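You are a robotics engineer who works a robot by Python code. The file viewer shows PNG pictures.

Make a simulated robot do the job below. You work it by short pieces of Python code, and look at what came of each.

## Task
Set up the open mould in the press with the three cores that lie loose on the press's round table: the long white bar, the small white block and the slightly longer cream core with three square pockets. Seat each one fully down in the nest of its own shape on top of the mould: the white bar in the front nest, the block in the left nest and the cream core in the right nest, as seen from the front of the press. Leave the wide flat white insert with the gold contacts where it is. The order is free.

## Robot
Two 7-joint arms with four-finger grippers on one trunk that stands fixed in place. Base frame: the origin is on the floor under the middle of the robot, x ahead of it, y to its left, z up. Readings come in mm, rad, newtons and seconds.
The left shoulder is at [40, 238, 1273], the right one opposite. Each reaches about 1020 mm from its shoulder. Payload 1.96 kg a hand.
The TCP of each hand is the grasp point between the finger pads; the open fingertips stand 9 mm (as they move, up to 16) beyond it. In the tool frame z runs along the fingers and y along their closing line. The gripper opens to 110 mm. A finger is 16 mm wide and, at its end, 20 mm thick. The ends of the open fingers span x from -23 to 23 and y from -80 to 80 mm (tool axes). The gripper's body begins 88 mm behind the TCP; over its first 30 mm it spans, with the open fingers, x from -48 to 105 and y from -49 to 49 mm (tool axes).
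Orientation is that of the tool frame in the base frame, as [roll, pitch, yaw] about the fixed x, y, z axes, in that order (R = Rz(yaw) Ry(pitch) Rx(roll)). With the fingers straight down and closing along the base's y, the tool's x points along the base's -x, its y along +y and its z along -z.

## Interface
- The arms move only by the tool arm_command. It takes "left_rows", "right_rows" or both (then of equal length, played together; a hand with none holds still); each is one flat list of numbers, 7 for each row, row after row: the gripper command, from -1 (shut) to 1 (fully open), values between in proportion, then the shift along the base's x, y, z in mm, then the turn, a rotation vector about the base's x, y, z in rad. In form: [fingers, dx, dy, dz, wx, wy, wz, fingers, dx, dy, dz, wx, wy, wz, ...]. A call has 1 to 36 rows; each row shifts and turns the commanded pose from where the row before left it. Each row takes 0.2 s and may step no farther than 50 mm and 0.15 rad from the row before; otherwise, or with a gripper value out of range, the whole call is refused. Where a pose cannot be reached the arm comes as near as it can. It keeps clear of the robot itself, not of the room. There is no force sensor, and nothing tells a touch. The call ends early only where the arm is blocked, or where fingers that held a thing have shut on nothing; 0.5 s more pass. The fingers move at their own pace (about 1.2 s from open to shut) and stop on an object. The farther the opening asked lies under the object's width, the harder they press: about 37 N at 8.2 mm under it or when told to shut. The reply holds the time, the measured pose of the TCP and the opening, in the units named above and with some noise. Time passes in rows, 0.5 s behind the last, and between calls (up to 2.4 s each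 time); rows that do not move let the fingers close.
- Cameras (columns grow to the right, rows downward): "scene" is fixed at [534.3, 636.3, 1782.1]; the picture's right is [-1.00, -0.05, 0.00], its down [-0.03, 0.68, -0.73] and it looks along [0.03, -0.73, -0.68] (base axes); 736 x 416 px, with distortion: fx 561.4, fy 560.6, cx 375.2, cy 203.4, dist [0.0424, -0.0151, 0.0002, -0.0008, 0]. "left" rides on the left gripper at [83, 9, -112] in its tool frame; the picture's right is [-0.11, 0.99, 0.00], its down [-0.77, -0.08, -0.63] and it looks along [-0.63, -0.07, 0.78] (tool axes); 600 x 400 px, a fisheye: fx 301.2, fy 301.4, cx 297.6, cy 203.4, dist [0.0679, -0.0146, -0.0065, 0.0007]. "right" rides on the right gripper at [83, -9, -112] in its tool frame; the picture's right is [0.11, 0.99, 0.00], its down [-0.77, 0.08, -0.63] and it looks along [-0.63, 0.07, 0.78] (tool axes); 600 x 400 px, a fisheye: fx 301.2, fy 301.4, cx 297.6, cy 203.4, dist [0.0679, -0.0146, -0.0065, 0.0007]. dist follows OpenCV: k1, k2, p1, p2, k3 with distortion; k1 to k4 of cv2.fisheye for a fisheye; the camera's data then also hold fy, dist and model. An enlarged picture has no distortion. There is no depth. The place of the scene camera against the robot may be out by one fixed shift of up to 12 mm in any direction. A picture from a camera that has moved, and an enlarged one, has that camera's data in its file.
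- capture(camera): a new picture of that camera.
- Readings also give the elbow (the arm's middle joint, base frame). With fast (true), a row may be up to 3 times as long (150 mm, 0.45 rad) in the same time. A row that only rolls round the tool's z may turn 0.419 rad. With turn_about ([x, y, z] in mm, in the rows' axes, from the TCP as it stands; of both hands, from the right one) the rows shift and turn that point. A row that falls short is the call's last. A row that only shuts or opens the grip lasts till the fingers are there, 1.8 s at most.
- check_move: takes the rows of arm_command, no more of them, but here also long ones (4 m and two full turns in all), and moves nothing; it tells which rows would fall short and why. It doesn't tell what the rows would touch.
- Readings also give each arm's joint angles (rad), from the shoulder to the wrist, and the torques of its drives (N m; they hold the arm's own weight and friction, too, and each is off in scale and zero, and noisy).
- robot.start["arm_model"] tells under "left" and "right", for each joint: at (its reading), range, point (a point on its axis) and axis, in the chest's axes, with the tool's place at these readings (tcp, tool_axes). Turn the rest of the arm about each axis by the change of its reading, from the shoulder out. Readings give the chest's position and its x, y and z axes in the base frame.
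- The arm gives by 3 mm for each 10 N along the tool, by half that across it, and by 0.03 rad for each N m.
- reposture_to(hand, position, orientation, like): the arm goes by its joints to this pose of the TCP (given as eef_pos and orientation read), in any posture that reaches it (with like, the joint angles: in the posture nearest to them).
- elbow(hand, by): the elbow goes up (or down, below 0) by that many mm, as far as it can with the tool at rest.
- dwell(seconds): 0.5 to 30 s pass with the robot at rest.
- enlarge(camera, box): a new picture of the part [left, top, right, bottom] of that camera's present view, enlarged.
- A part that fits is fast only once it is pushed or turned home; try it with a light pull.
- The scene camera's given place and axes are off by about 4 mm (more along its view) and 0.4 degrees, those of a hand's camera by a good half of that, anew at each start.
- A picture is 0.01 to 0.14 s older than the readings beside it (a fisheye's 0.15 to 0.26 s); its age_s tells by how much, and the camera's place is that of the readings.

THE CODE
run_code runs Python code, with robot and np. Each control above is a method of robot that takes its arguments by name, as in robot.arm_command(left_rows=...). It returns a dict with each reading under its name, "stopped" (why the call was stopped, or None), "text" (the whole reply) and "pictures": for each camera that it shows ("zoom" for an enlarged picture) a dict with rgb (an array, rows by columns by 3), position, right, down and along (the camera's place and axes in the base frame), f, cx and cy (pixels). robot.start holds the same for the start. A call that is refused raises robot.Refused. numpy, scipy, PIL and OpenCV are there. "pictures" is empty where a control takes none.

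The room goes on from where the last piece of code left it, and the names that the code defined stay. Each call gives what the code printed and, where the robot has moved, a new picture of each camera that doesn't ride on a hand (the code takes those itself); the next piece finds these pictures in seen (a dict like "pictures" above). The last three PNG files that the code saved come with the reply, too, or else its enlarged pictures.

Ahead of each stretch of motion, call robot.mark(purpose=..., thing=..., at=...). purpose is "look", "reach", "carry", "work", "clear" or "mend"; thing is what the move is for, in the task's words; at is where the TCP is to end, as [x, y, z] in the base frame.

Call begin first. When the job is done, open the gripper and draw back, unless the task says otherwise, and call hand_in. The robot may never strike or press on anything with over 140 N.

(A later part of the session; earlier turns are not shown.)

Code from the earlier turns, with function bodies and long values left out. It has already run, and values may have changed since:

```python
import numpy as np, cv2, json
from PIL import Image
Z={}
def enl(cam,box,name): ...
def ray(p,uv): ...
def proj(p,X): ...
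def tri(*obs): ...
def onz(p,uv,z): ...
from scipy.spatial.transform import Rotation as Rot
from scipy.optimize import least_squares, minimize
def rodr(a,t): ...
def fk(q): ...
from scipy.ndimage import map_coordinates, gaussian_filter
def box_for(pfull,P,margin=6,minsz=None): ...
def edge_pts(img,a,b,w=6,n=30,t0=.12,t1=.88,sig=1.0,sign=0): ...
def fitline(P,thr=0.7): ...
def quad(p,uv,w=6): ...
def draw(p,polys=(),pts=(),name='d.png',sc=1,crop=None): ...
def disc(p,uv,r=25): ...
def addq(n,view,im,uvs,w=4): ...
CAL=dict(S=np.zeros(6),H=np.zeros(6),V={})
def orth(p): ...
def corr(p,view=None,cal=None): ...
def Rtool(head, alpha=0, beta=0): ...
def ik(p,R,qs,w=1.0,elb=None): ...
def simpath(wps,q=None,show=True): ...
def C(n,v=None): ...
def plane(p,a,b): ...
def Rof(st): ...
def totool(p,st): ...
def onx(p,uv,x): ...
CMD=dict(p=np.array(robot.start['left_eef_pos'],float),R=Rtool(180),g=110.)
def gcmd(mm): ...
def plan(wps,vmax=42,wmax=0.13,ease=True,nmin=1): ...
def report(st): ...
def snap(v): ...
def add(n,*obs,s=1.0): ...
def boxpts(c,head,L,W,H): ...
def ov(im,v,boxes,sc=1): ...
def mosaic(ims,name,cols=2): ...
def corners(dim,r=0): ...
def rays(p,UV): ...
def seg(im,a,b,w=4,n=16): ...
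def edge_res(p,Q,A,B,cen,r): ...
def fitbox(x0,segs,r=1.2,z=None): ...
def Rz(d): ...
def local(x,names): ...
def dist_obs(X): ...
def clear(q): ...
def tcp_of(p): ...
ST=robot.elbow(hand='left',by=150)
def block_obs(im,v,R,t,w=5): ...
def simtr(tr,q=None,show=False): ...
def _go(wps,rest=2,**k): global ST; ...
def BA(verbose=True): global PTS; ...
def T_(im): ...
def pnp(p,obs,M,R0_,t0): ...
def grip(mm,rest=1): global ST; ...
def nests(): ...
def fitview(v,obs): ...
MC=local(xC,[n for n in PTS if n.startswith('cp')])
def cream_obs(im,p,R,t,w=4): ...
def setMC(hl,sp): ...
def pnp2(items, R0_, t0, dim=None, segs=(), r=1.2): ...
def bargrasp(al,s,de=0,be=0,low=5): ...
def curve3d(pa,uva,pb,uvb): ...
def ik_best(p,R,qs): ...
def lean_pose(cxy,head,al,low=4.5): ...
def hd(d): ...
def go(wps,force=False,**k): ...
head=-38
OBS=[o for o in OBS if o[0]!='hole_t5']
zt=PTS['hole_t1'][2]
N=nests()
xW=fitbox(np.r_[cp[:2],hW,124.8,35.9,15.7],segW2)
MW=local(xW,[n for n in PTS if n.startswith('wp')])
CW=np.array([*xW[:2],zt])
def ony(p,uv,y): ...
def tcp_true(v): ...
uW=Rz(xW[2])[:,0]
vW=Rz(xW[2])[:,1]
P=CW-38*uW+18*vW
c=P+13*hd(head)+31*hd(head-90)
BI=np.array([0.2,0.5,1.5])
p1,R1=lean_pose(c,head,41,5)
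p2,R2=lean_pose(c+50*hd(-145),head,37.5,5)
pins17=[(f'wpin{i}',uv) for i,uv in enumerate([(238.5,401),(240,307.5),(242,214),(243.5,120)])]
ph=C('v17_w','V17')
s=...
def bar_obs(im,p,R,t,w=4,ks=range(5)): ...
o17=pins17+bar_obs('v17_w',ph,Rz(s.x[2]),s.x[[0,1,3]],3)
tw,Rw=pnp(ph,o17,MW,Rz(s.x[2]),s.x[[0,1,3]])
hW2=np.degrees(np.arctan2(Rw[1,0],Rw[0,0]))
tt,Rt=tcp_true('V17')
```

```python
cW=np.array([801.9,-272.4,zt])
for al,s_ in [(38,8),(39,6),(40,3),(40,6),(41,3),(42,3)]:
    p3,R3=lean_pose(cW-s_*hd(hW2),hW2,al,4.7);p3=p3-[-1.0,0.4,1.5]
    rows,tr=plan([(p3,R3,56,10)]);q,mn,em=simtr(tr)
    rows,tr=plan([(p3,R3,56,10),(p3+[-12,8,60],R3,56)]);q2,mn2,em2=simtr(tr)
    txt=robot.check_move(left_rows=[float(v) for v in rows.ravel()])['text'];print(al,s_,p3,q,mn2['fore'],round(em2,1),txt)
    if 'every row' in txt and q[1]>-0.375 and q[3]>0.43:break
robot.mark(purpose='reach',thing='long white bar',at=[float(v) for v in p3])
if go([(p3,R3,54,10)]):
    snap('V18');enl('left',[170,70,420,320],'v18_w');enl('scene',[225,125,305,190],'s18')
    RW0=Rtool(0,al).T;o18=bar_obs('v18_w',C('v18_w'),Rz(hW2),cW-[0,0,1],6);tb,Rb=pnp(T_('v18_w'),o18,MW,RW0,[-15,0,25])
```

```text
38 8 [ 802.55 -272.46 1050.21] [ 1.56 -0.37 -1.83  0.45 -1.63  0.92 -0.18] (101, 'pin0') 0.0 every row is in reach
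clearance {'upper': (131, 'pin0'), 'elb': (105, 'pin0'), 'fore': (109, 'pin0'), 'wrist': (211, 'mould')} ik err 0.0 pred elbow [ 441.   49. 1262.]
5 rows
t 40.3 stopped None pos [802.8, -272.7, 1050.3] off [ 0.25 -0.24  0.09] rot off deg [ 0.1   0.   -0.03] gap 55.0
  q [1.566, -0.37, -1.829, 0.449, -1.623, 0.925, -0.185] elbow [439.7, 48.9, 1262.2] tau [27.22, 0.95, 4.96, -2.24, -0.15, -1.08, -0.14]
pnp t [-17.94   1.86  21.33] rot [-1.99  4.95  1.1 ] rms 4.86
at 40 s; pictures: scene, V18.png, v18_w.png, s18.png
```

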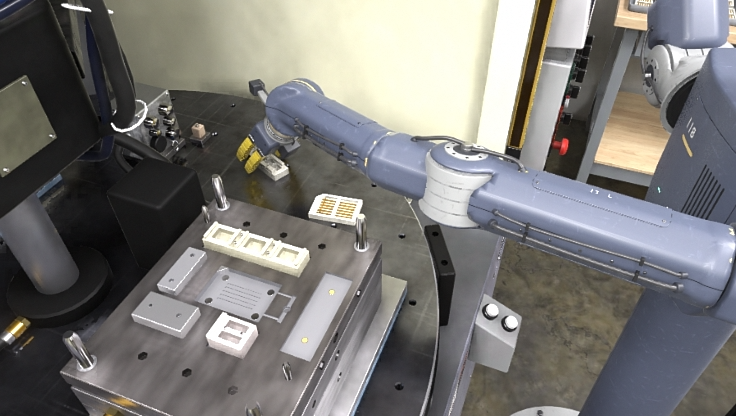

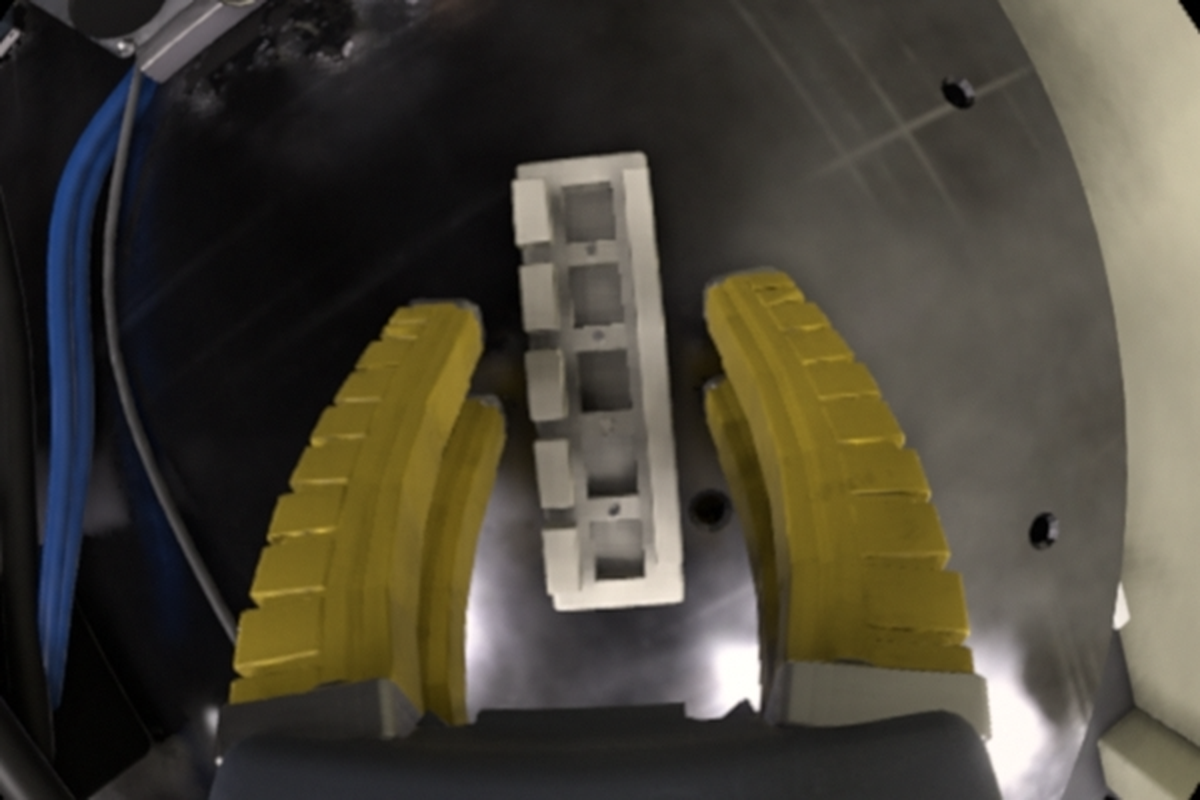

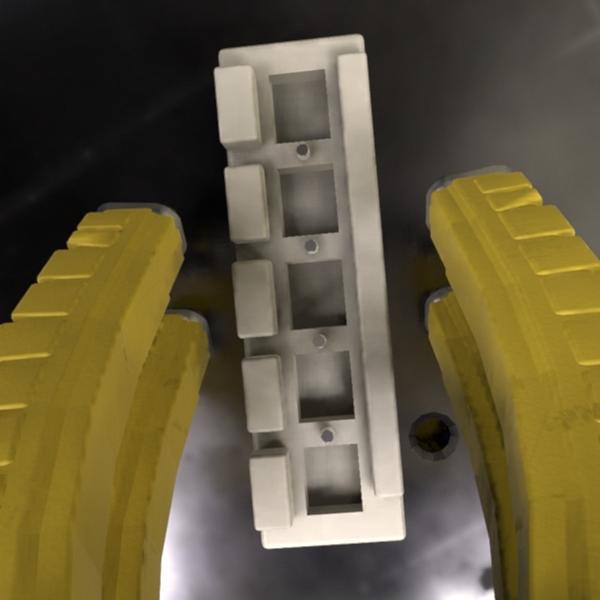

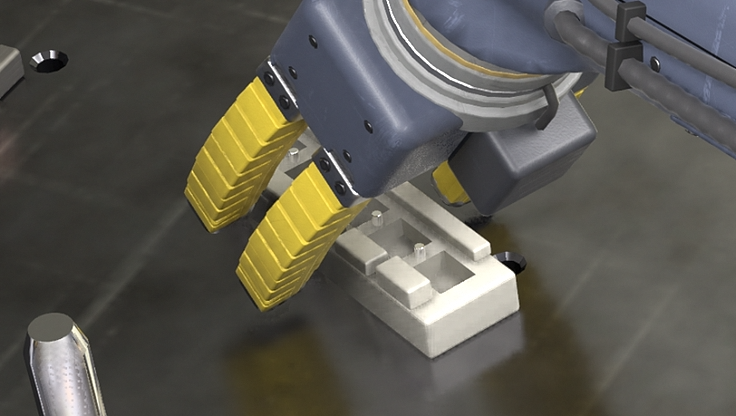

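```python
def bar_pose(im,pins,show=True):
    p=T_(im);pn=[(f'wpin{i}',np.array(uv,float)) for i,uv in enumerate(pins)]
    s=least_squares(lambda x:np.concatenate([proj(p,RW0@Rz(x[3])@MW[n]+x[:3])[0]-uv for n,uv in pn]),[-15,0,25,0]);t,R=s.x[:3],RW0@Rz(s.x[3])
    o=bar_obs(im,p,R,t,2.5);o=[(n,uv) for n,uv in o if np.linalg.norm(proj(p,R@MW[n]+t)[0]-uv)<2.5]
    t,R=pnp(p,pn+o,MW,RW0,t);print(len(o),'level frame: pos',RW0.T@t,'rot',np.degrees(Rot.from_matrix(RW0.T@R).as_rotvec()));return t,R,pn+o
tb,Rb,o18=bar_pose('v18_w',[(327,436),(319.5,341),(310.5,246),(302,151)])
grip(26,rest=1)
pf,Rf=lean_pose(N['F'].mean(0),251.4,38);pf[2]+=N['F'][0,2]-4-zt
enl('left',[170,70,420,320],'v19_w')
if 31<ST['left_finger_gap']<38:
    robot.mark(purpose='carry',thing='long white bar',at=[float(v) for v in pf])
    go([(CMD['p']+[-4,3,16],CMD['R'],26,8)])
    snap('V20');enl('left',[170,70,420,320],'v20_w');enl('scene',[225,120,305,190],'s20')
```

```text
pnp t [-16.48  -0.06  23.32] rot [ 0.16 -0.1  -0.21] rms 0.51
20 level frame: pos [  1.37   0.06 -28.53] rot [-0.01  0.1   0.26]
t 41.8 stopped None pos [802.2, -272.2, 1053.0] off [-0.35  0.26  2.79] rot off deg [ 0.17 -0.06  0.04] gap 34.0
  q [1.569, -0.367, -1.831, 0.456, -1.625, 0.927, -0.18] elbow [443.0, 52.2, 1264.8] tau [25.1, 1.24, 4.81, -1.81, 0.09, -0.58, -0.15]
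clearance {'upper': (127, 'pin0'), 'elb': (98, 'pin0'), 'fore': (102, 'pin0'), 'wrist': (211, 'mould')} ik err 0.0 pred elbow [ 448.   64. 1277.]
6 rows
t 43.1 stopped None pos [798.3, -269.0, 1068.7] off [-0.25  0.46  2.49] rot off deg [ 0.1   0.   -0.03] gap 33.7
  q [1.607, -0.33, -1.841, 0.543, -1.639, 0.93, -0.117] elbow [446.1, 63.9, 1280.0] tau [27.52, 1.42, 5.99, -3.59, -0.19, -1.15, -0.18]
at 43 s; pictures: scene, V20.png, v20_w.png, s20.png
```

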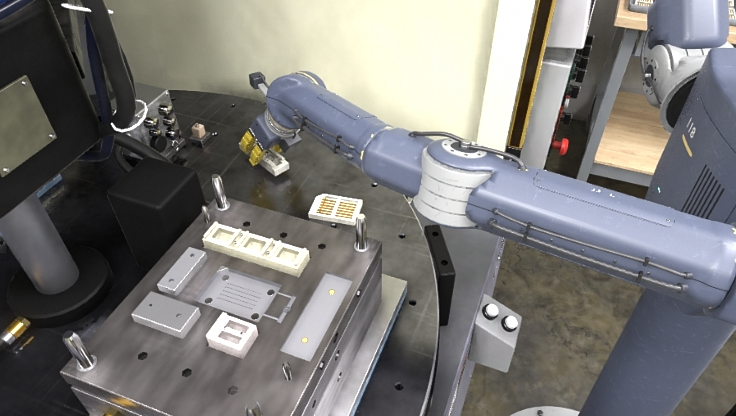

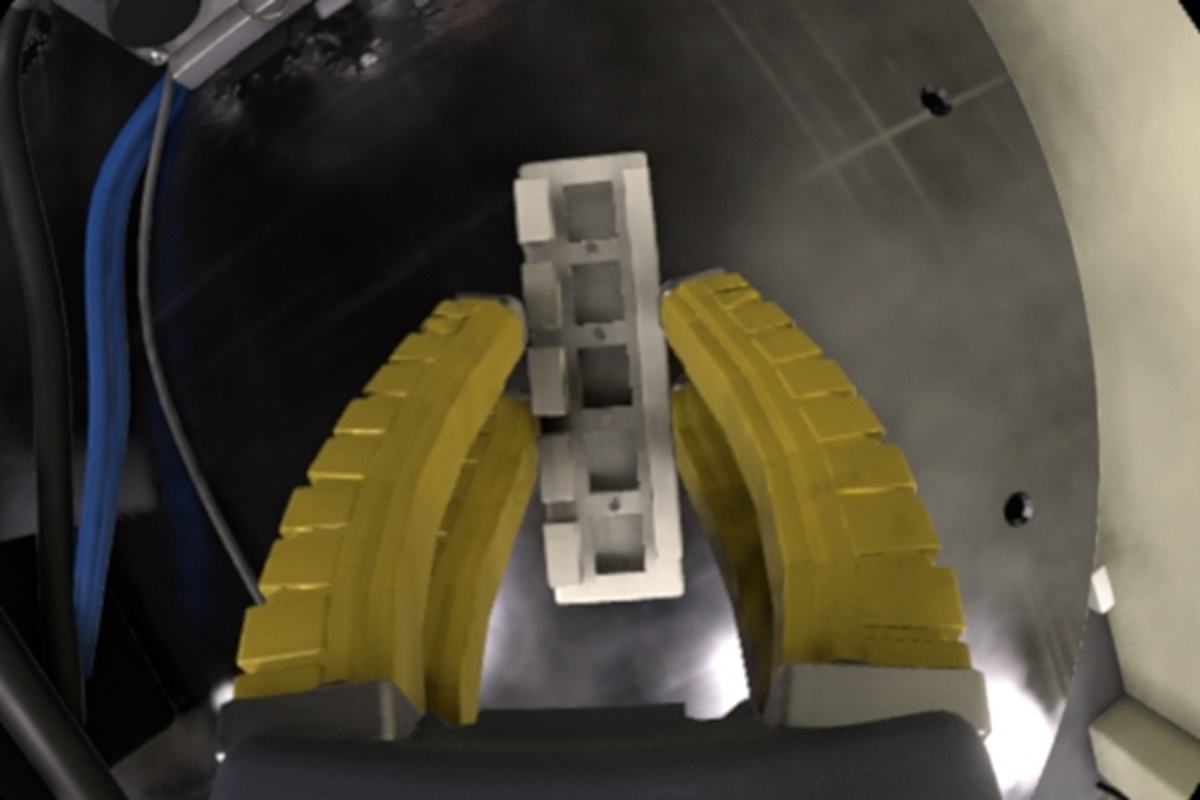

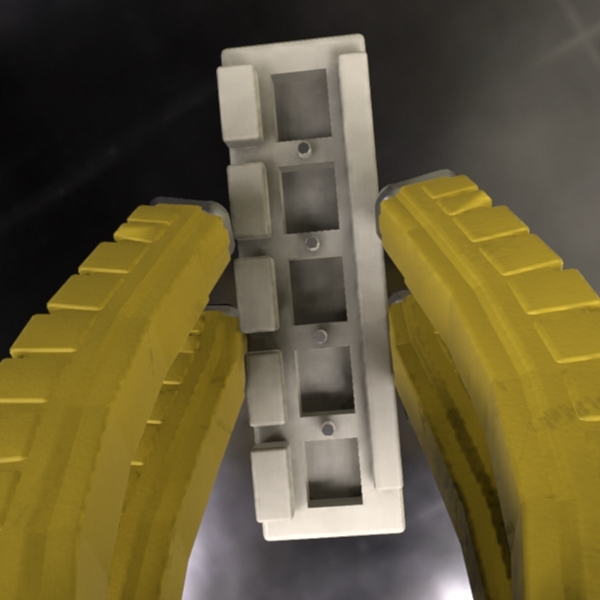

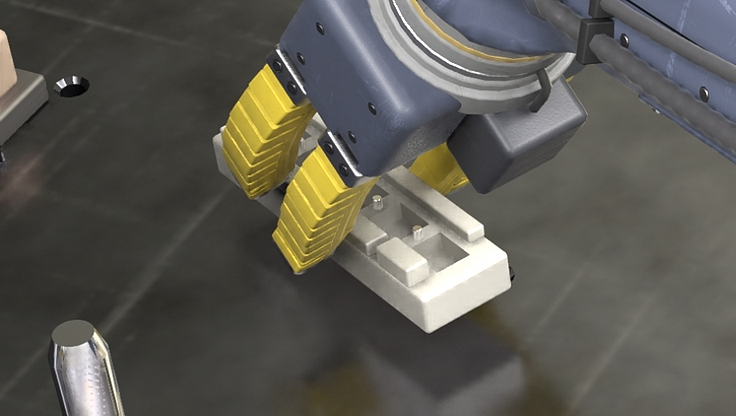

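```python
tb,Rb,o20=bar_pose('v20_w',[(328,429.5),(320.5,337),(311.5,243.5),(303.5,149.5)])
hF=np.degrees(np.arctan2(*(N['F'][0]+N['F'][1]-N['F'][2]-N['F'][3])[1::-1]));print(hF)
yaw=np.degrees(Rot.from_matrix(RW0.T@Rb).as_rotvec())[2]
Rf=Rtool(hF-yaw,38);pf=N['F'].mean(0)-Rf@tb;print(pf)
robot.mark(purpose='carry',thing='long white bar',at=[float(v) for v in pf-[0,0,4]])
if go([(CMD['p']+[-14,16,80],CMD['R'],26),([722,-80,1283],Rtool(297,38),26),([655,110,1298],Rtool(266,38),26),(pf+[0,-3,55],Rf,26),(pf+[0,0,15],Rf,26,22)],vmax=38,wmax=.11):
    snap('V21');enl('left',[170,70,420,320],'v21_w');enl('left',[60,40,330,330],'v21_l')
```

```text
pnp t [-17.2    0.28  25.95] rot [-0.19  0.19 -0.42] rms 0.56
20 level frame: pos [  2.42  -0.28 -31.04] rot [-0.41 -0.19  0.21]
-108.67257203802268
[ 620.29  221.69 1223.15]
clearance {'upper': (127, 'pin0'), 'elb': (98, 'pin0'), 'fore': (102, 'pin0'), 'wrist': (127, 'mould')} ik err 0.0 pred elbow [ 368.  521. 1370.]
22 rows
t 47.6 stopped None pos [619.3, 221.9, 1240.8] off [-0.99  0.21  2.65] rot off deg [-0.03 -0.11 -0.11] gap 33.7
  q [1.869, 0.766, -1.689, 1.375, -1.314, 1.817, -1.845] elbow [368.7, 520.5, 1370.3] tau [23.85, -2.39, 11.98, -2.1, 1.26, 0.14, -0.18]
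at 48 s; pictures: scene, V21.png, v21_w.png, v21_l.png
```

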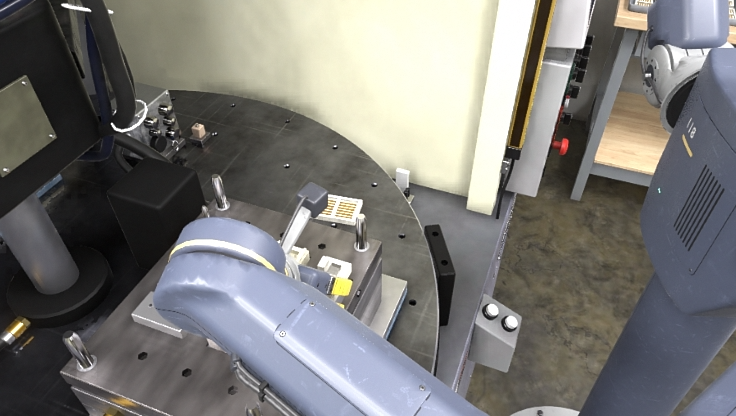

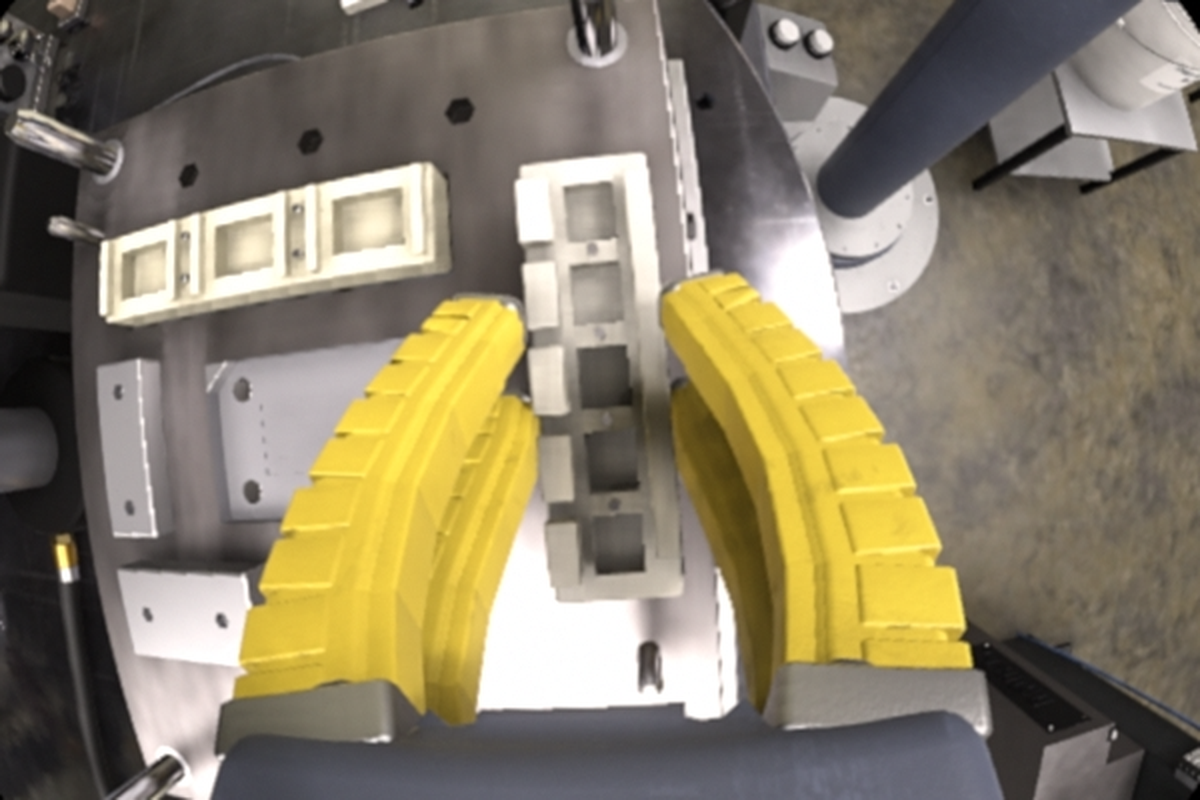

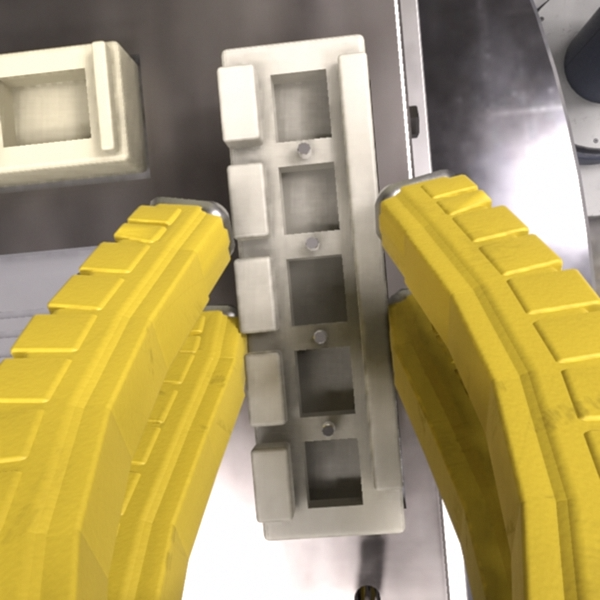

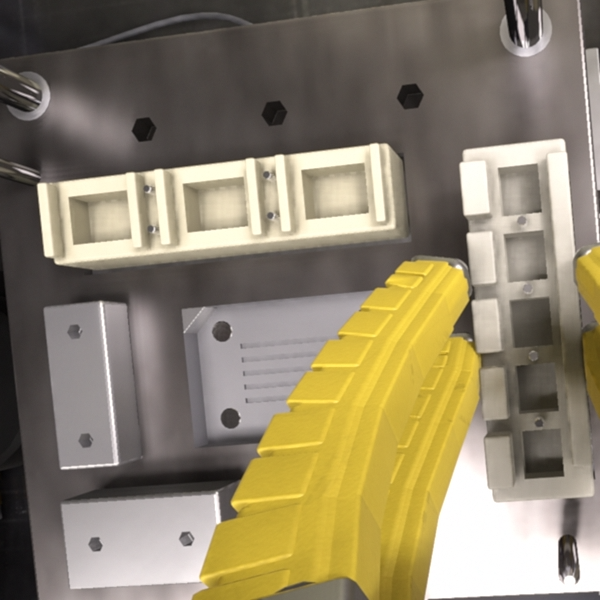

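```python
def darkblob(p,uv,r):
    g=p['rgb'].astype(float).mean(2);u,v=int(uv[0]),int(uv[1]);y0,x0=max(0,v-r),max(0,u-r);c=g[y0:v+r+1,x0:u+r+1]
    bg=np.median(np.r_[c[0],c[-1],c[:,0],c[:,-1]]);m=np.clip((0.8*bg-c)/(0.2*bg),0,1);yy,xx=np.mgrid[:c.shape[0],:c.shape[1]]
    return np.array([x0+(m*xx).sum()/m.sum(),y0+(m*yy).sum()/m.sum()])
for n,a,b,c_ in [('R6',(144,129),None,(34,384)),('R5',(274.5,113),(376,52),(58,307)),('R4',(410,96.5),(475,82),None)]:
    add(n,('V21','v21_l',darkblob(Z['v21_l'],a,17)),s=.5)
    if b:add(n,('S','z3',darkblob(Z['z3'],b,15)),s=.5)
    if c_:add(n,('V0','l_m',darkblob(Z['l_m'],c_,15)),s=.5)
print([(o[0],o[3]) for o in OBS[-7:]])
for n,uv in [('ej0',(222.5,331)),('ej3',(231,418)),('R7',(181,309)),('R9',(195,447))]:add(n,('V21','v21_l',uv),s=.7)
add('R2',('V21','v21_w',(151,178)),s=.8)
BA(False);zt=PTS['hole_t1'][2];N=nests()
tb,Rb,o21=bar_pose('v21_w',[(328,429),(320.5,337),(312,244),(303.5,150)])
tw,Rw=pnp(C('v21_w','V21'),o21,MW,Rz(hF),[620,220,1208]);print('offset',tw-N['F'].mean(0))
enl('scene',[300,245,370,300],'s21')
K=corners(xW[3:])@Rw.T+tw;K2=K[:4].copy();K2[:,2]=N['F'][0,2]
mosaic([ov('v21_w','V21',[(K[4:],N['F'],K2)]),ov('s21','S',[(K[4:],N['F'],np.array([Rw@MW[f'p4{i}']+tw for i in range(4)]))])],'m1.png')
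```

```text
[('R6', array([143.8 , 129.07])), ('R6', array([ 33.55, 383.67])), ('R5', array([273.85, 112.87])), ('R5', array([375.74,  51.88])), ('R5', array([ 57.57, 306.95])), ('R4', array([409.76,  96.02])), ('R4', array([475.49,  81.7 ]))]
S [ 3.11  5.71 11.92] [-0.23  0.15 -0.04] H [-1.1  -1.39 -6.35] [ 0.04  0.07 -0.15] sdH [0.54 0.64 0.82] [0.07 0.08 0.07]
rms 0.480389061843007 [('L0', 'v7_blk', array([-2.5, -0. ]))]
V0 [ 0.43  0.01 -0.42] [0.02 0.07 0.  ]
V1 [-0.37 -0.77  0.36] [-0.02  0.04  0.1 ]
V10 [ 0.54 -0.28  0.81] [0.   0.   0.02]
V13 [ 0.44  0.23 -0.82] [-0.    0.03 -0.03]
V15 [-0.76  0.78  0.27] [-0.03 -0.02  0.01]
V21 [-0.49 -0.31 -0.98] [ 0.01 -0.03  0.01]
V4 [0.55 0.55 0.3 ] [-0.04  0.06 -0.04]
V5 [-0.22 -0.09 -0.22] [ 0.    0.02 -0.02]
V7 [-0.28 -0.62  0.87] [ 0.01 -0.07  0.01]
R0 [ 781.77   80.43 1190.51] [0.51 0.42 0.92]
L0 [ 733.48  233.87 1190.52] [0.51 0.42 0.92]
hole_t1 [ 513.19  -77.41 1021.08] [0.46 0.57 1.03]
cpin0 [ 630.19 -242.37 1043.81] [0.51 0.6  1.04]
wpin0 [ 811.51 -223.16 1040.45] [0.58 0.66 1.13]
pnp t [-16.99  -0.11  27.15] rot [ 0.66 -0.07  0.09] rms 0.54
18 level frame: pos [  3.32   0.11 -31.85] rot [0.58 0.07 0.34]
pnp t [ 619.28  217.29 1208.43] rot [-0.11 -0.84  0.18] rms 0.54
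offset [ 0.02 -2.38 17.91]
at 48 s; pictures: s21.png, m1.png
```

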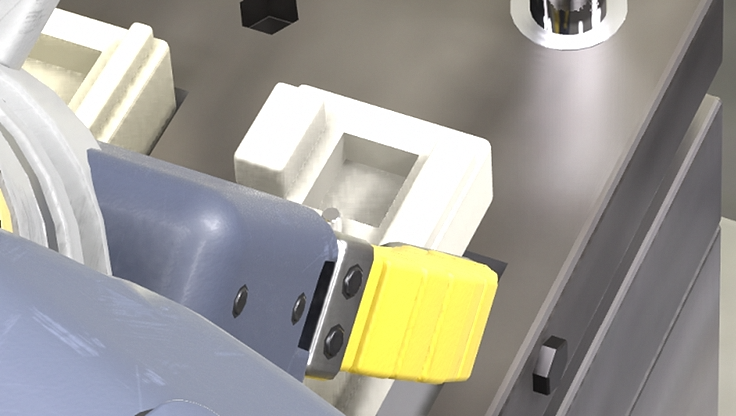

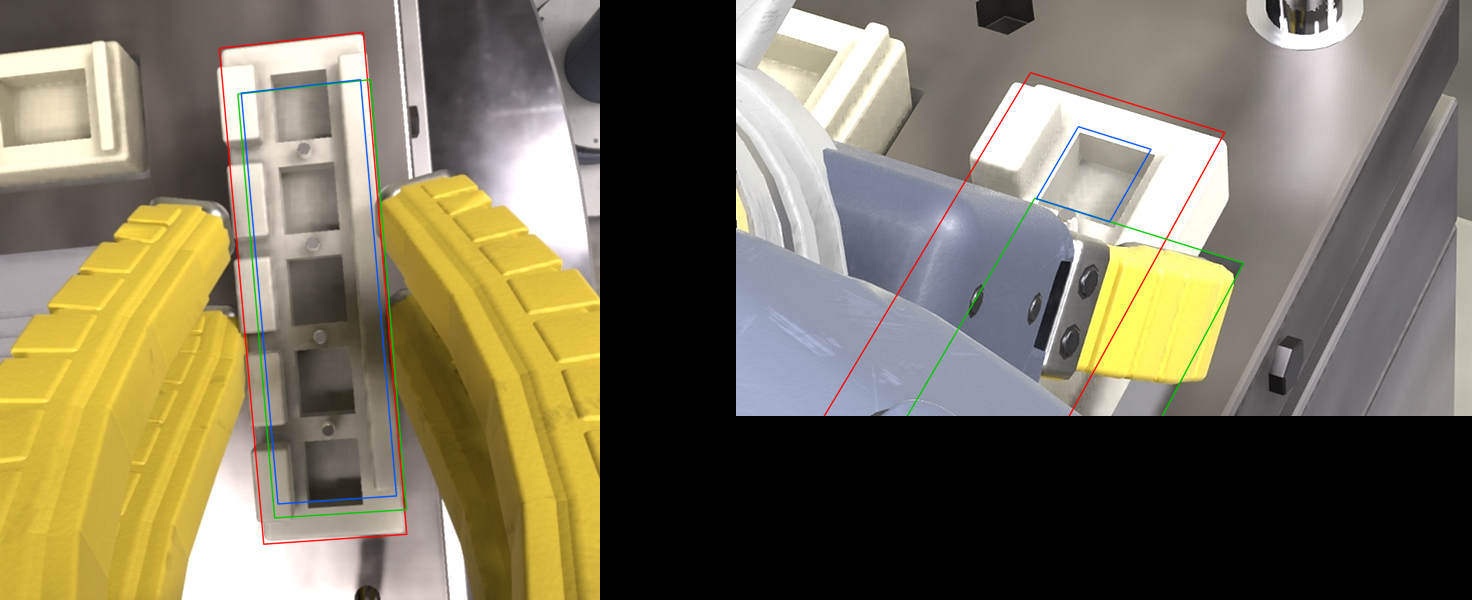

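```python
for n,uv in o21:
    if n.startswith('p4') :add('w_'+n,('V21','v21_w',uv),s=.5)
add('w_p40',('S','s21',(343.5,132)));add('w_p41',('S','s21',(419,155)));add('w_p42',('S','s21',(379,228)));add('w_pin',('S','s21',(331.5,215)),('V21','v21_w',(303.5,150)))
BA(False);zt=PTS['hole_t1'][2];N=nests()
ph=C('v21_w','V21');ps=C('s21')
items=[(ph,MW[n],uv) for n,uv in o21]+[(ps,MW['p40'],(343.5,132)),(ps,MW['p41'],(419,155)),(ps,MW['p42'],(379,228)),(ps,MW['wpin3'],(331.5,215))]
segs=[(ps,seg('s21',(312,86),(480,137))),(ps,seg('s21',(490,205),(466,250))),(ph,seg('v21_w',(230,48),(355,35))),(ph,seg('v21_w',(274,539),(396,532))),(ph,seg('v21_w',(368,65),(376,170))),(ph,seg('v21_w',(396,410),(402,480)))]
tw,Rw=pnp2(items,Rz(hF),tw,xW[3:],segs);off=tw-N['F'].mean(0);print('offset',off,'in nest axes',Rz(hF).T@off)
print('tri',[(PTS['w_'+n]-Rw@MW[n]-N['F'].mean(0)).round(2) for n in('p40','p41','p42') if 'w_'+n in PTS])
print(np.degrees(np.arctan2(*(N['F'][0]+N['F'][1]-N['F'][2]-N['F'][3])[1::-1])),np.linalg.norm(N['F']-np.roll(N['F'],1,0),axis=1))
```

```text
S [ 2.8   6.12 12.06] [-0.21  0.17 -0.04] H [-0.96 -1.48 -6.31] [ 0.03  0.05 -0.16] sdH [0.54 0.65 0.83] [0.07 0.08 0.07]
rms 0.4828251069944531 [('L0', 'v7_blk', array([-2.5, -0.1]))]
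V0 [ 0.43  0.02 -0.4 ] [0.03 0.07 0.01]
V1 [-0.53 -0.74  0.31] [-0.    0.06  0.12]
V10 [ 0.57 -0.26  0.83] [0.   0.   0.02]
V13 [ 0.38  0.17 -0.8 ] [ 0.    0.03 -0.03]
V15 [-0.7   0.81  0.26] [-0.03 -0.02  0.01]
V21 [-0.37 -0.34 -1.09] [-0.   -0.03 -0.01]
V4 [0.58 0.56 0.27] [-0.04  0.05 -0.04]
V5 [-0.22 -0.07 -0.25] [ 0.    0.02 -0.02]
V7 [-0.4  -0.64  0.97] [ 0.01 -0.08  0.01]
R0 [ 781.8    80.39 1190.34] [0.51 0.42 0.92]
L0 [ 733.54  233.87 1190.35] [0.51 0.42 0.92]
hole_t1 [ 513.17  -77.46 1021.01] [0.46 0.57 1.04]
cpin0 [ 630.15 -242.45 1043.75] [0.51 0.6  1.04]
wpin0 [ 811.45 -223.27 1040.37] [0.58 0.65 1.13]
 points only [ 619.29  217.48 1207.91] [ 0.89 -1.82  0.17] [(7, 4), (2, 3), (7, 4), (5, 6), (6, 7), (6, 7)] [np.float64(0.12), np.float64(0.62), np.float64(0.66), np.float64(-0.37), np.float64(0.43), np.float64(-0.18)]
pose [ 618.66  217.52 1207.67] rot [ 1.03  0.26 -0.03] rms mm 0.19
offset [-0.68 -2.16 17.32] in nest axes [ 2.26  0.05 17.32]
tri [array([-0.71, -3.22, 15.66]), array([-0.83, -2.88, 15.56])]
-108.64833697410397 [128.93  39.93 128.93  39.94]
at 48 s; pictures: none, as the robot has not moved
```

```python
go([(CMD['p']+[0.5,2.2,-14.0],CMD['R'],26,7)])
snap('V22');enl('left',[170,70,420,320],'v22_w');enl('left',[60,40,330,330],'v22_l');enl('scene',[300,250,370,305],'s22')
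def bar_check(v,iw,il,isc,t0):
    CAL['V'].pop(v,None);p=C(il);ob=[]
    for n in('R6','R5','R4'):
        uv=proj(p,PTS[n])[0]
        for _ in range(2):uv=darkblob(Z[il],uv,19)
        ob.append((il,n,uv))
    fitview(v,ob);p=C(il,v)
    for n in('ej0','ej3'):
        uv=proj(p,PTS[n])[0];g=cv2.cvtColor(Z[il]['rgb'],cv2.COLOR_RGB2GRAY).astype(float);E=[]
        for a in np.linspace(0,2*np.pi,36,endpoint=False):
            r=np.arange(7,15,.2);pr=gaussian_filter(map_coordinates(g,[uv[1]+r*np.sin(a),uv[0]+r*np.cos(a)],order=1),2);rr=r[np.argmax(np.abs(np.gradient(pr)))];E.append(uv+rr*np.array([np.cos(a),np.sin(a)]))
        E=np.array(E);ob.append((il,n,least_squares(lambda x:np.linalg.norm(E-x[:2],axis=1)-x[2],[*uv,11],loss='cauchy',f_scale=.4).x[:2]))
    fitview(v,ob)
    ph=C(iw,v);T=T_(iw);o=bar_obs(iw,T,Rb,tb,3);o=[(n,uv) for n,uv in o if np.linalg.norm(proj(T,Rb@MW[n]+tb)[0]-uv)<3];print(len(o),'in-hand shift px',np.mean([uv-proj(T,Rb@MW[n]+tb)[0] for n,uv in o],0))
    t,R=pnp(ph,o,MW,Rz(hF),t0);ps=C(isc);q,_=quad(Z[isc],proj(ps,[R@MW[f'p4{i}']+t for i in range(4)])+[2,4],6)
    segs=[(ph,seg(iw,(230,48),(355,35))),(ph,seg(iw,(274,539),(396,532))),(ph,seg(iw,(368,65),(376,170))),(ph,seg(iw,(396,410),(402,480)))]
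    t,R=pnp2([(ph,MW[n],uv) for n,uv in o]+[(ps,MW[f'p4{i}'],q[i]) for i in(0,1)],Rz(hF),t,xW[3:],segs)
    top=t+R@[0,0,15.6]-[0,0,15.6]-N['F'].mean(0)
    print('offset',t-N['F'].mean(0),'top-based',top,'nest axes',Rz(hF).T@top,q[:2]);return t,R,top
tw,Rw,off=bar_check('V22','v22_w','v22_l','s22',[619,220,1194])
```

```text
clearance {'upper': (356, 'mould'), 'elb': (277, 'mould'), 'fore': (210, 'mould'), 'wrist': (113, 'mould')} ik err 0.0 pred elbow [ 368.  524. 1361.]
6 rows
t 48.9 stopped None pos [619.8, 222.6, 1225.3] off [-0.99 -1.29  1.15] rot off deg [-0.03 -0.11  0.  ] gap 33.7
  q [1.847, 0.775, -1.689, 1.384, -1.318, 1.796, -1.847] elbow [369.3, 522.2, 1363.1] tau [23.9, -2.12, 12.42, -1.89, 1.29, 0.12, -0.16]
view V22 [-0.21  0.22  0.04] [-0.01 -0.   -0.01] [ 0.   0.3 -0.   0.1 -0.2 -0.2]
view V22 [-0.06  0.26  0.06] [ 0.01  0.01 -0.04] [-0.4  0.1 -0.4 -0.  -0.5 -0.2  0.6  0.3  0.7  0.1]
20 in-hand shift px [ 0.11 -0.26]
pnp t [ 619.44  220.9  1193.17] rot [ 0.09 -0.4   0.18] rms 0.62
 points only [ 619.8   220.8  1193.19] [-0.23 -1.76  0.18] [(7, 4), (5, 6), (6, 7), (6, 7)] [np.float64(0.02), np.float64(-0.32), np.float64(0.42), np.float64(0.13)]
pose [ 619.26  220.9  1192.96] rot [-0.03  0.07  0.11] rms mm 0.2
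offset [-0.07  1.22  2.61] top-based [-0.05  1.23  2.61] nest axes [-1.15 -0.44  2.61] [[340.53 161.89]
 [423.63 187.34]]
at 49 s; pictures: scene, v22_w.png, v22_l.png, s22.png
```

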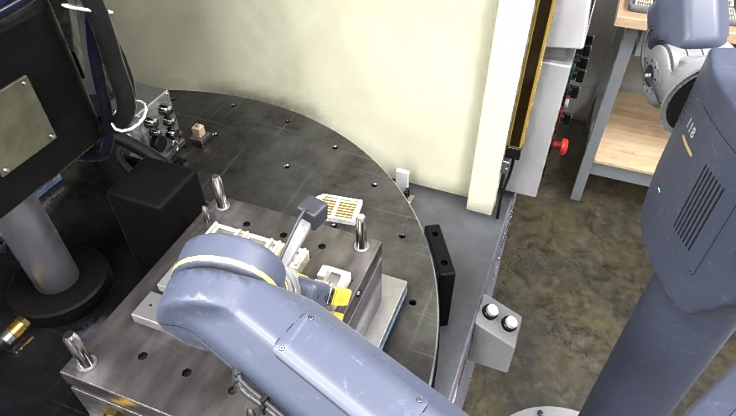

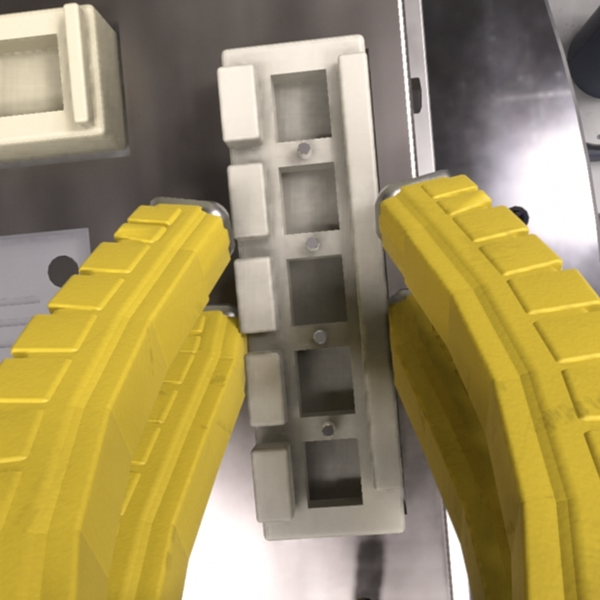

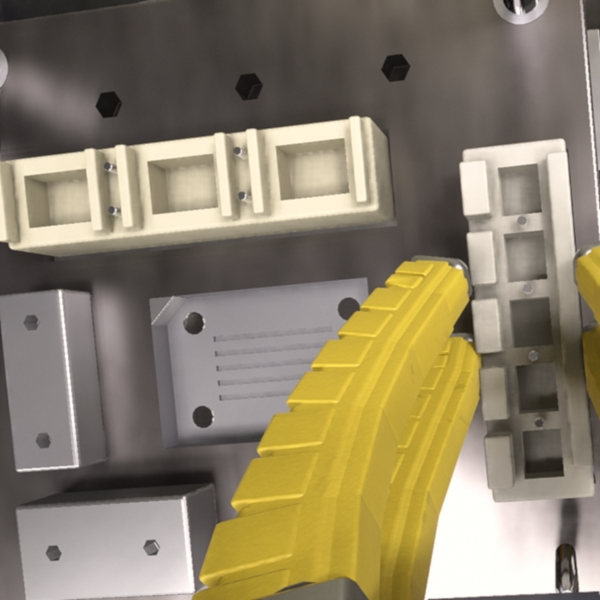

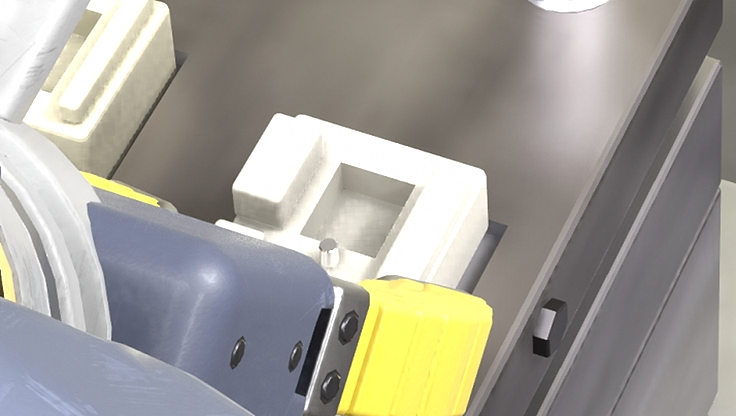

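```python
tgt=CMD['p']+[0.1,-0.9,-8.0]
robot.mark(purpose='carry',thing='long white bar',at=[float(v) for v in tgt])
go([(CMD['p']+[0.1,-0.9,-1.8],CMD['R'],26,2.4),(tgt,CMD['R'],26,3.2)],ease=False)
snap('V23');enl('left',[170,70,420,320],'v23_w');enl('left',[50,25,330,330],'v23_l');enl('scene',[300,250,370,305],'s23')
tw,Rw,off=bar_check('V23','v23_w','v23_l','s23',[619,220,1187])
```

```text
clearance {'upper': (354, 'mould'), 'elb': (272, 'mould'), 'fore': (202, 'mould'), 'wrist': (105, 'mould')} ik err 0.0 pred elbow [ 368.  525. 1357.]
5 rows
t 50.0 stopped None pos [620.6, 220.9, 1219.6] off [-0.29 -2.09  3.45] rot off deg [-0.03 -0.11  0.  ] gap 33.9
  q [1.848, 0.775, -1.712, 1.389, -1.299, 1.772, -1.845] elbow [370.6, 525.9, 1361.8] tau [21.58, -1.37, 11.23, -1.88, 0.47, -0.13, -0.13]
view V23 [ 0.99 -0.18 -0.13] [0.01 0.02 0.01] [-0.5  0.1  0.3 -0.   1.  -0.2]
view V23 [ 1.31  0.04 -0.4 ] [ 0.01  0.02 -0.01] [-0.6 -0.2 -0.  -0.3  0.4 -0.4  0.7 -0.   0.4  1.1]
20 in-hand shift px [ 0.11 -0.12]
pnp t [ 619.76  218.7  1186.18] rot [ 0.06 -0.29  0.16] rms 0.67
 points only [ 619.84  218.65 1186.22] [-0.14 -0.59  0.15] [(7, 4), (5, 6), (6, 7), (6, 7)] [np.float64(-0.09), np.float64(-0.28), np.float64(0.41), np.float64(0.15)]
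pose [ 619.48  218.72 1186.  ] rot [-0.03  0.54  0.08] rms mm 0.15
offset [ 0.14 -0.96 -4.35] top-based [ 0.29 -0.95 -4.35] nest axes [ 0.81  0.58 -4.35] [[343.87 177.79]
 [417.87 200.57]]
at 50 s; pictures: scene, v23_w.png, v23_l.png, s23.png
```

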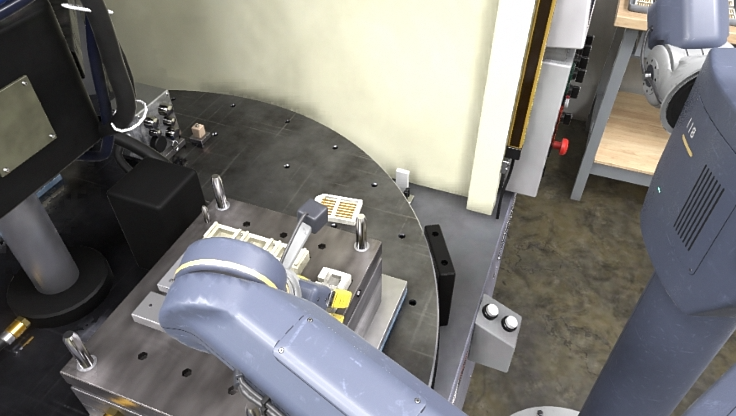

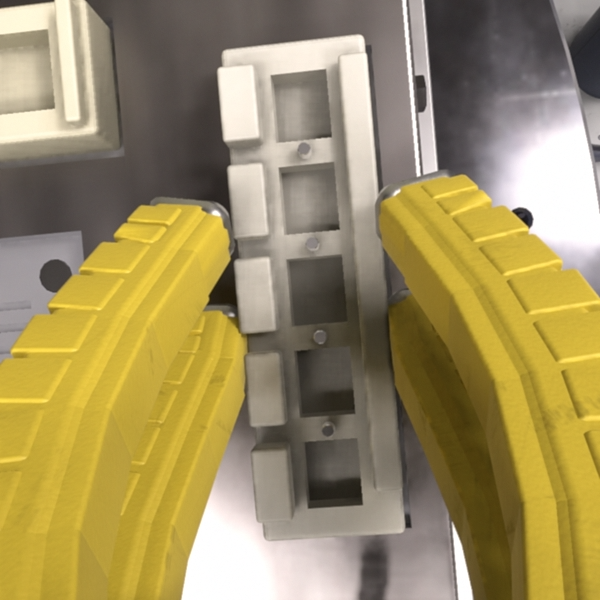

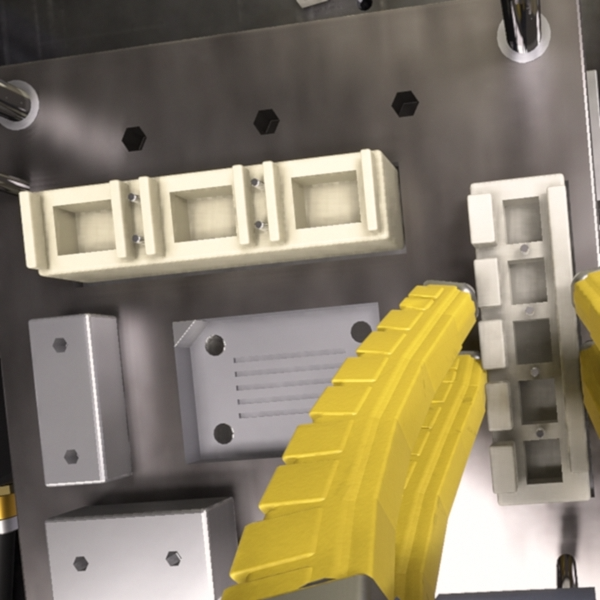

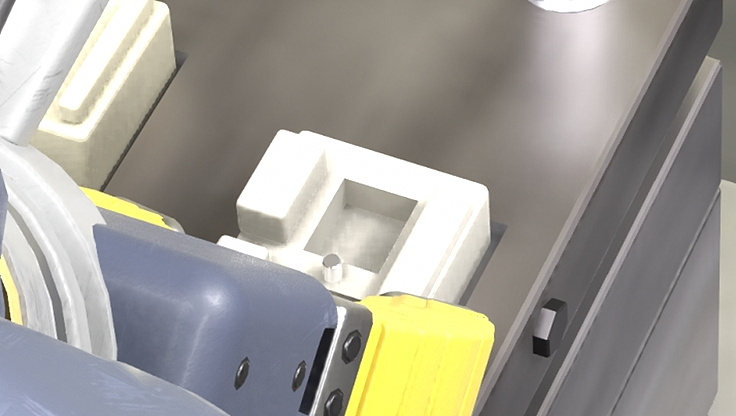

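```python
pe=np.array([390,130,1410.])
robot.mark(purpose='clear',thing='long white bar',at=[float(v) for v in pe])
grip(50,rest=0)
go([(CMD['p']+[0,2,50],CMD['R'],52,28),([560,205,1345],Rtool(251,28),80),(pe,Rtool(245,5),110)],rest=1)
enl('scene',[190,205,370,375],'e_all');enl('scene',[270,258,370,365],'e_F');enl('scene',[195,210,320,285],'e_R')
```

```text
t 50.8 stopped None pos [621.0, 221.5, 1217.1] off [ 0.11 -1.49  0.95] rot off deg [-0.03 -0.11  0.  ] gap 50.7
  q [1.847, 0.775, -1.712, 1.391, -1.299, 1.77, -1.845] elbow [368.1, 523.3, 1359.9] tau [22.59, -1.62, 11.37, -2.63, 1.0, 0.01, -0.24]
clearance {'upper': (359, 'mould'), 'elb': (281, 'mould'), 'fore': (215, 'mould'), 'wrist': (118, 'mould')} ik err 0.0 pred elbow [ 293.  467. 1557.]
11 rows
t 53.5 stopped None pos [390.9, 130.0, 1411.1] off [0.9 0.  1.1] rot off deg [ 0.11 -0.21  0.13] gap 109.8
  q [2.426, 0.613, -1.653, 1.894, -1.412, 2.053, -1.37] elbow [292.1, 468.0, 1558.9] tau [14.6, -1.97, 7.75, -8.12, 0.18, -0.2, -0.26]
at 53 s; pictures: scene, e_all.png, e_F.png, e_R.png
```

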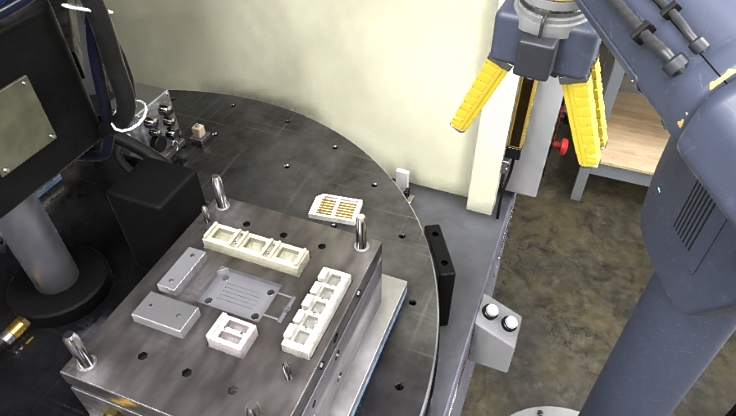

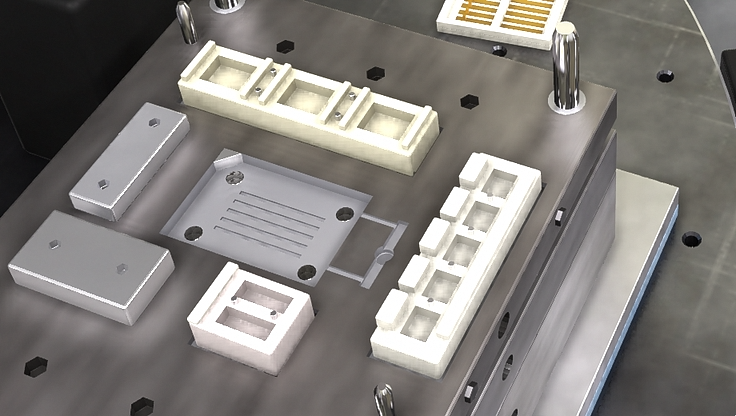

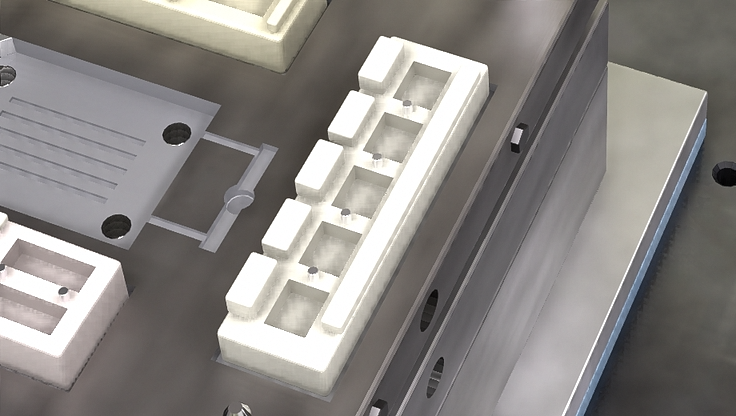

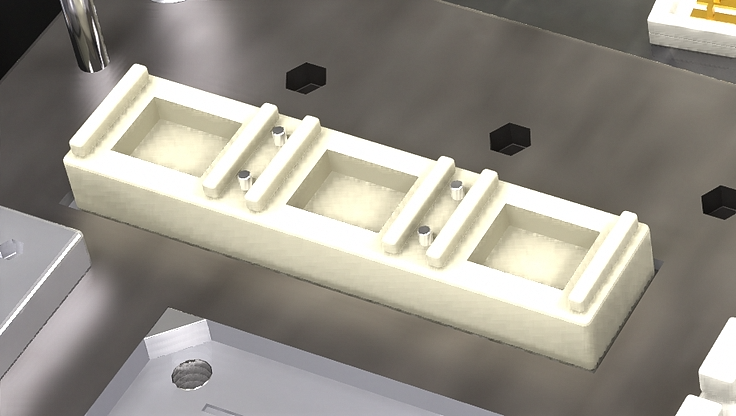

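```python
zf=PTS['Ldisc_far'][2]
for i,(a,b) in enumerate(zip([(278.5,131),(244.5,175),(457,184.5),(424,230.5)],[(133,198),(137.5,239.5),(255,183),(259.5,225.5)])):
    X,r=tri((C('e_R'),a),(C('v23_l','V23'),b));print('cream bottom over floor',(X[2]-22.15-zf).round(2),(X-Rz(-18.65)@MC[f'cpin{i}']-N['R'].mean(0))[:2])
for i,a in enumerate([(312.5,270.5),(345,212),(376,156.5),(406.5,103)]):
    X=onz(C('e_F'),a,zf+19.35);print('bar offset if on floor',(Rz(hF).T@(X-N['F'].mean(0))-MW[f'wpin{i}'])[:2])
snap('V24');bx=box_for(C('V24'),np.vstack([N['F'],N['L'],N['R']]),10);print(bx)
enl('left',bx,'e_hand');enl('scene',[300,140,420,240],'e_ins');enl('scene',[195,305,275,365],'e_L')
mosaic([Z['z1']['rgb'],Z['e_ins']['rgb'],Z['s10']['rgb'],Z['e_L']['rgb']],'m1.png');Image.fromarray(Z['e_hand']['rgb']).resize((1200,1200),Image.LANCZOS).save('m2.png')
```

```text
cream bottom over floor 0.74 [-0.91  0.04]
cream bottom over floor 0.67 [-0.91  0.1 ]
cream bottom over floor 2.37 [-1.27  0.93]
cream bottom over floor 1.33 [-0.84  0.28]
bar offset if on floor [0.73 0.47]
bar offset if on floor [0.89 0.59]
bar offset if on floor [0.75 0.74]
bar offset if on floor [1.01 0.53]
[68, 176, 236, 282]
at 53 s; pictures: e_L.png, m1.png, m2.png
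```

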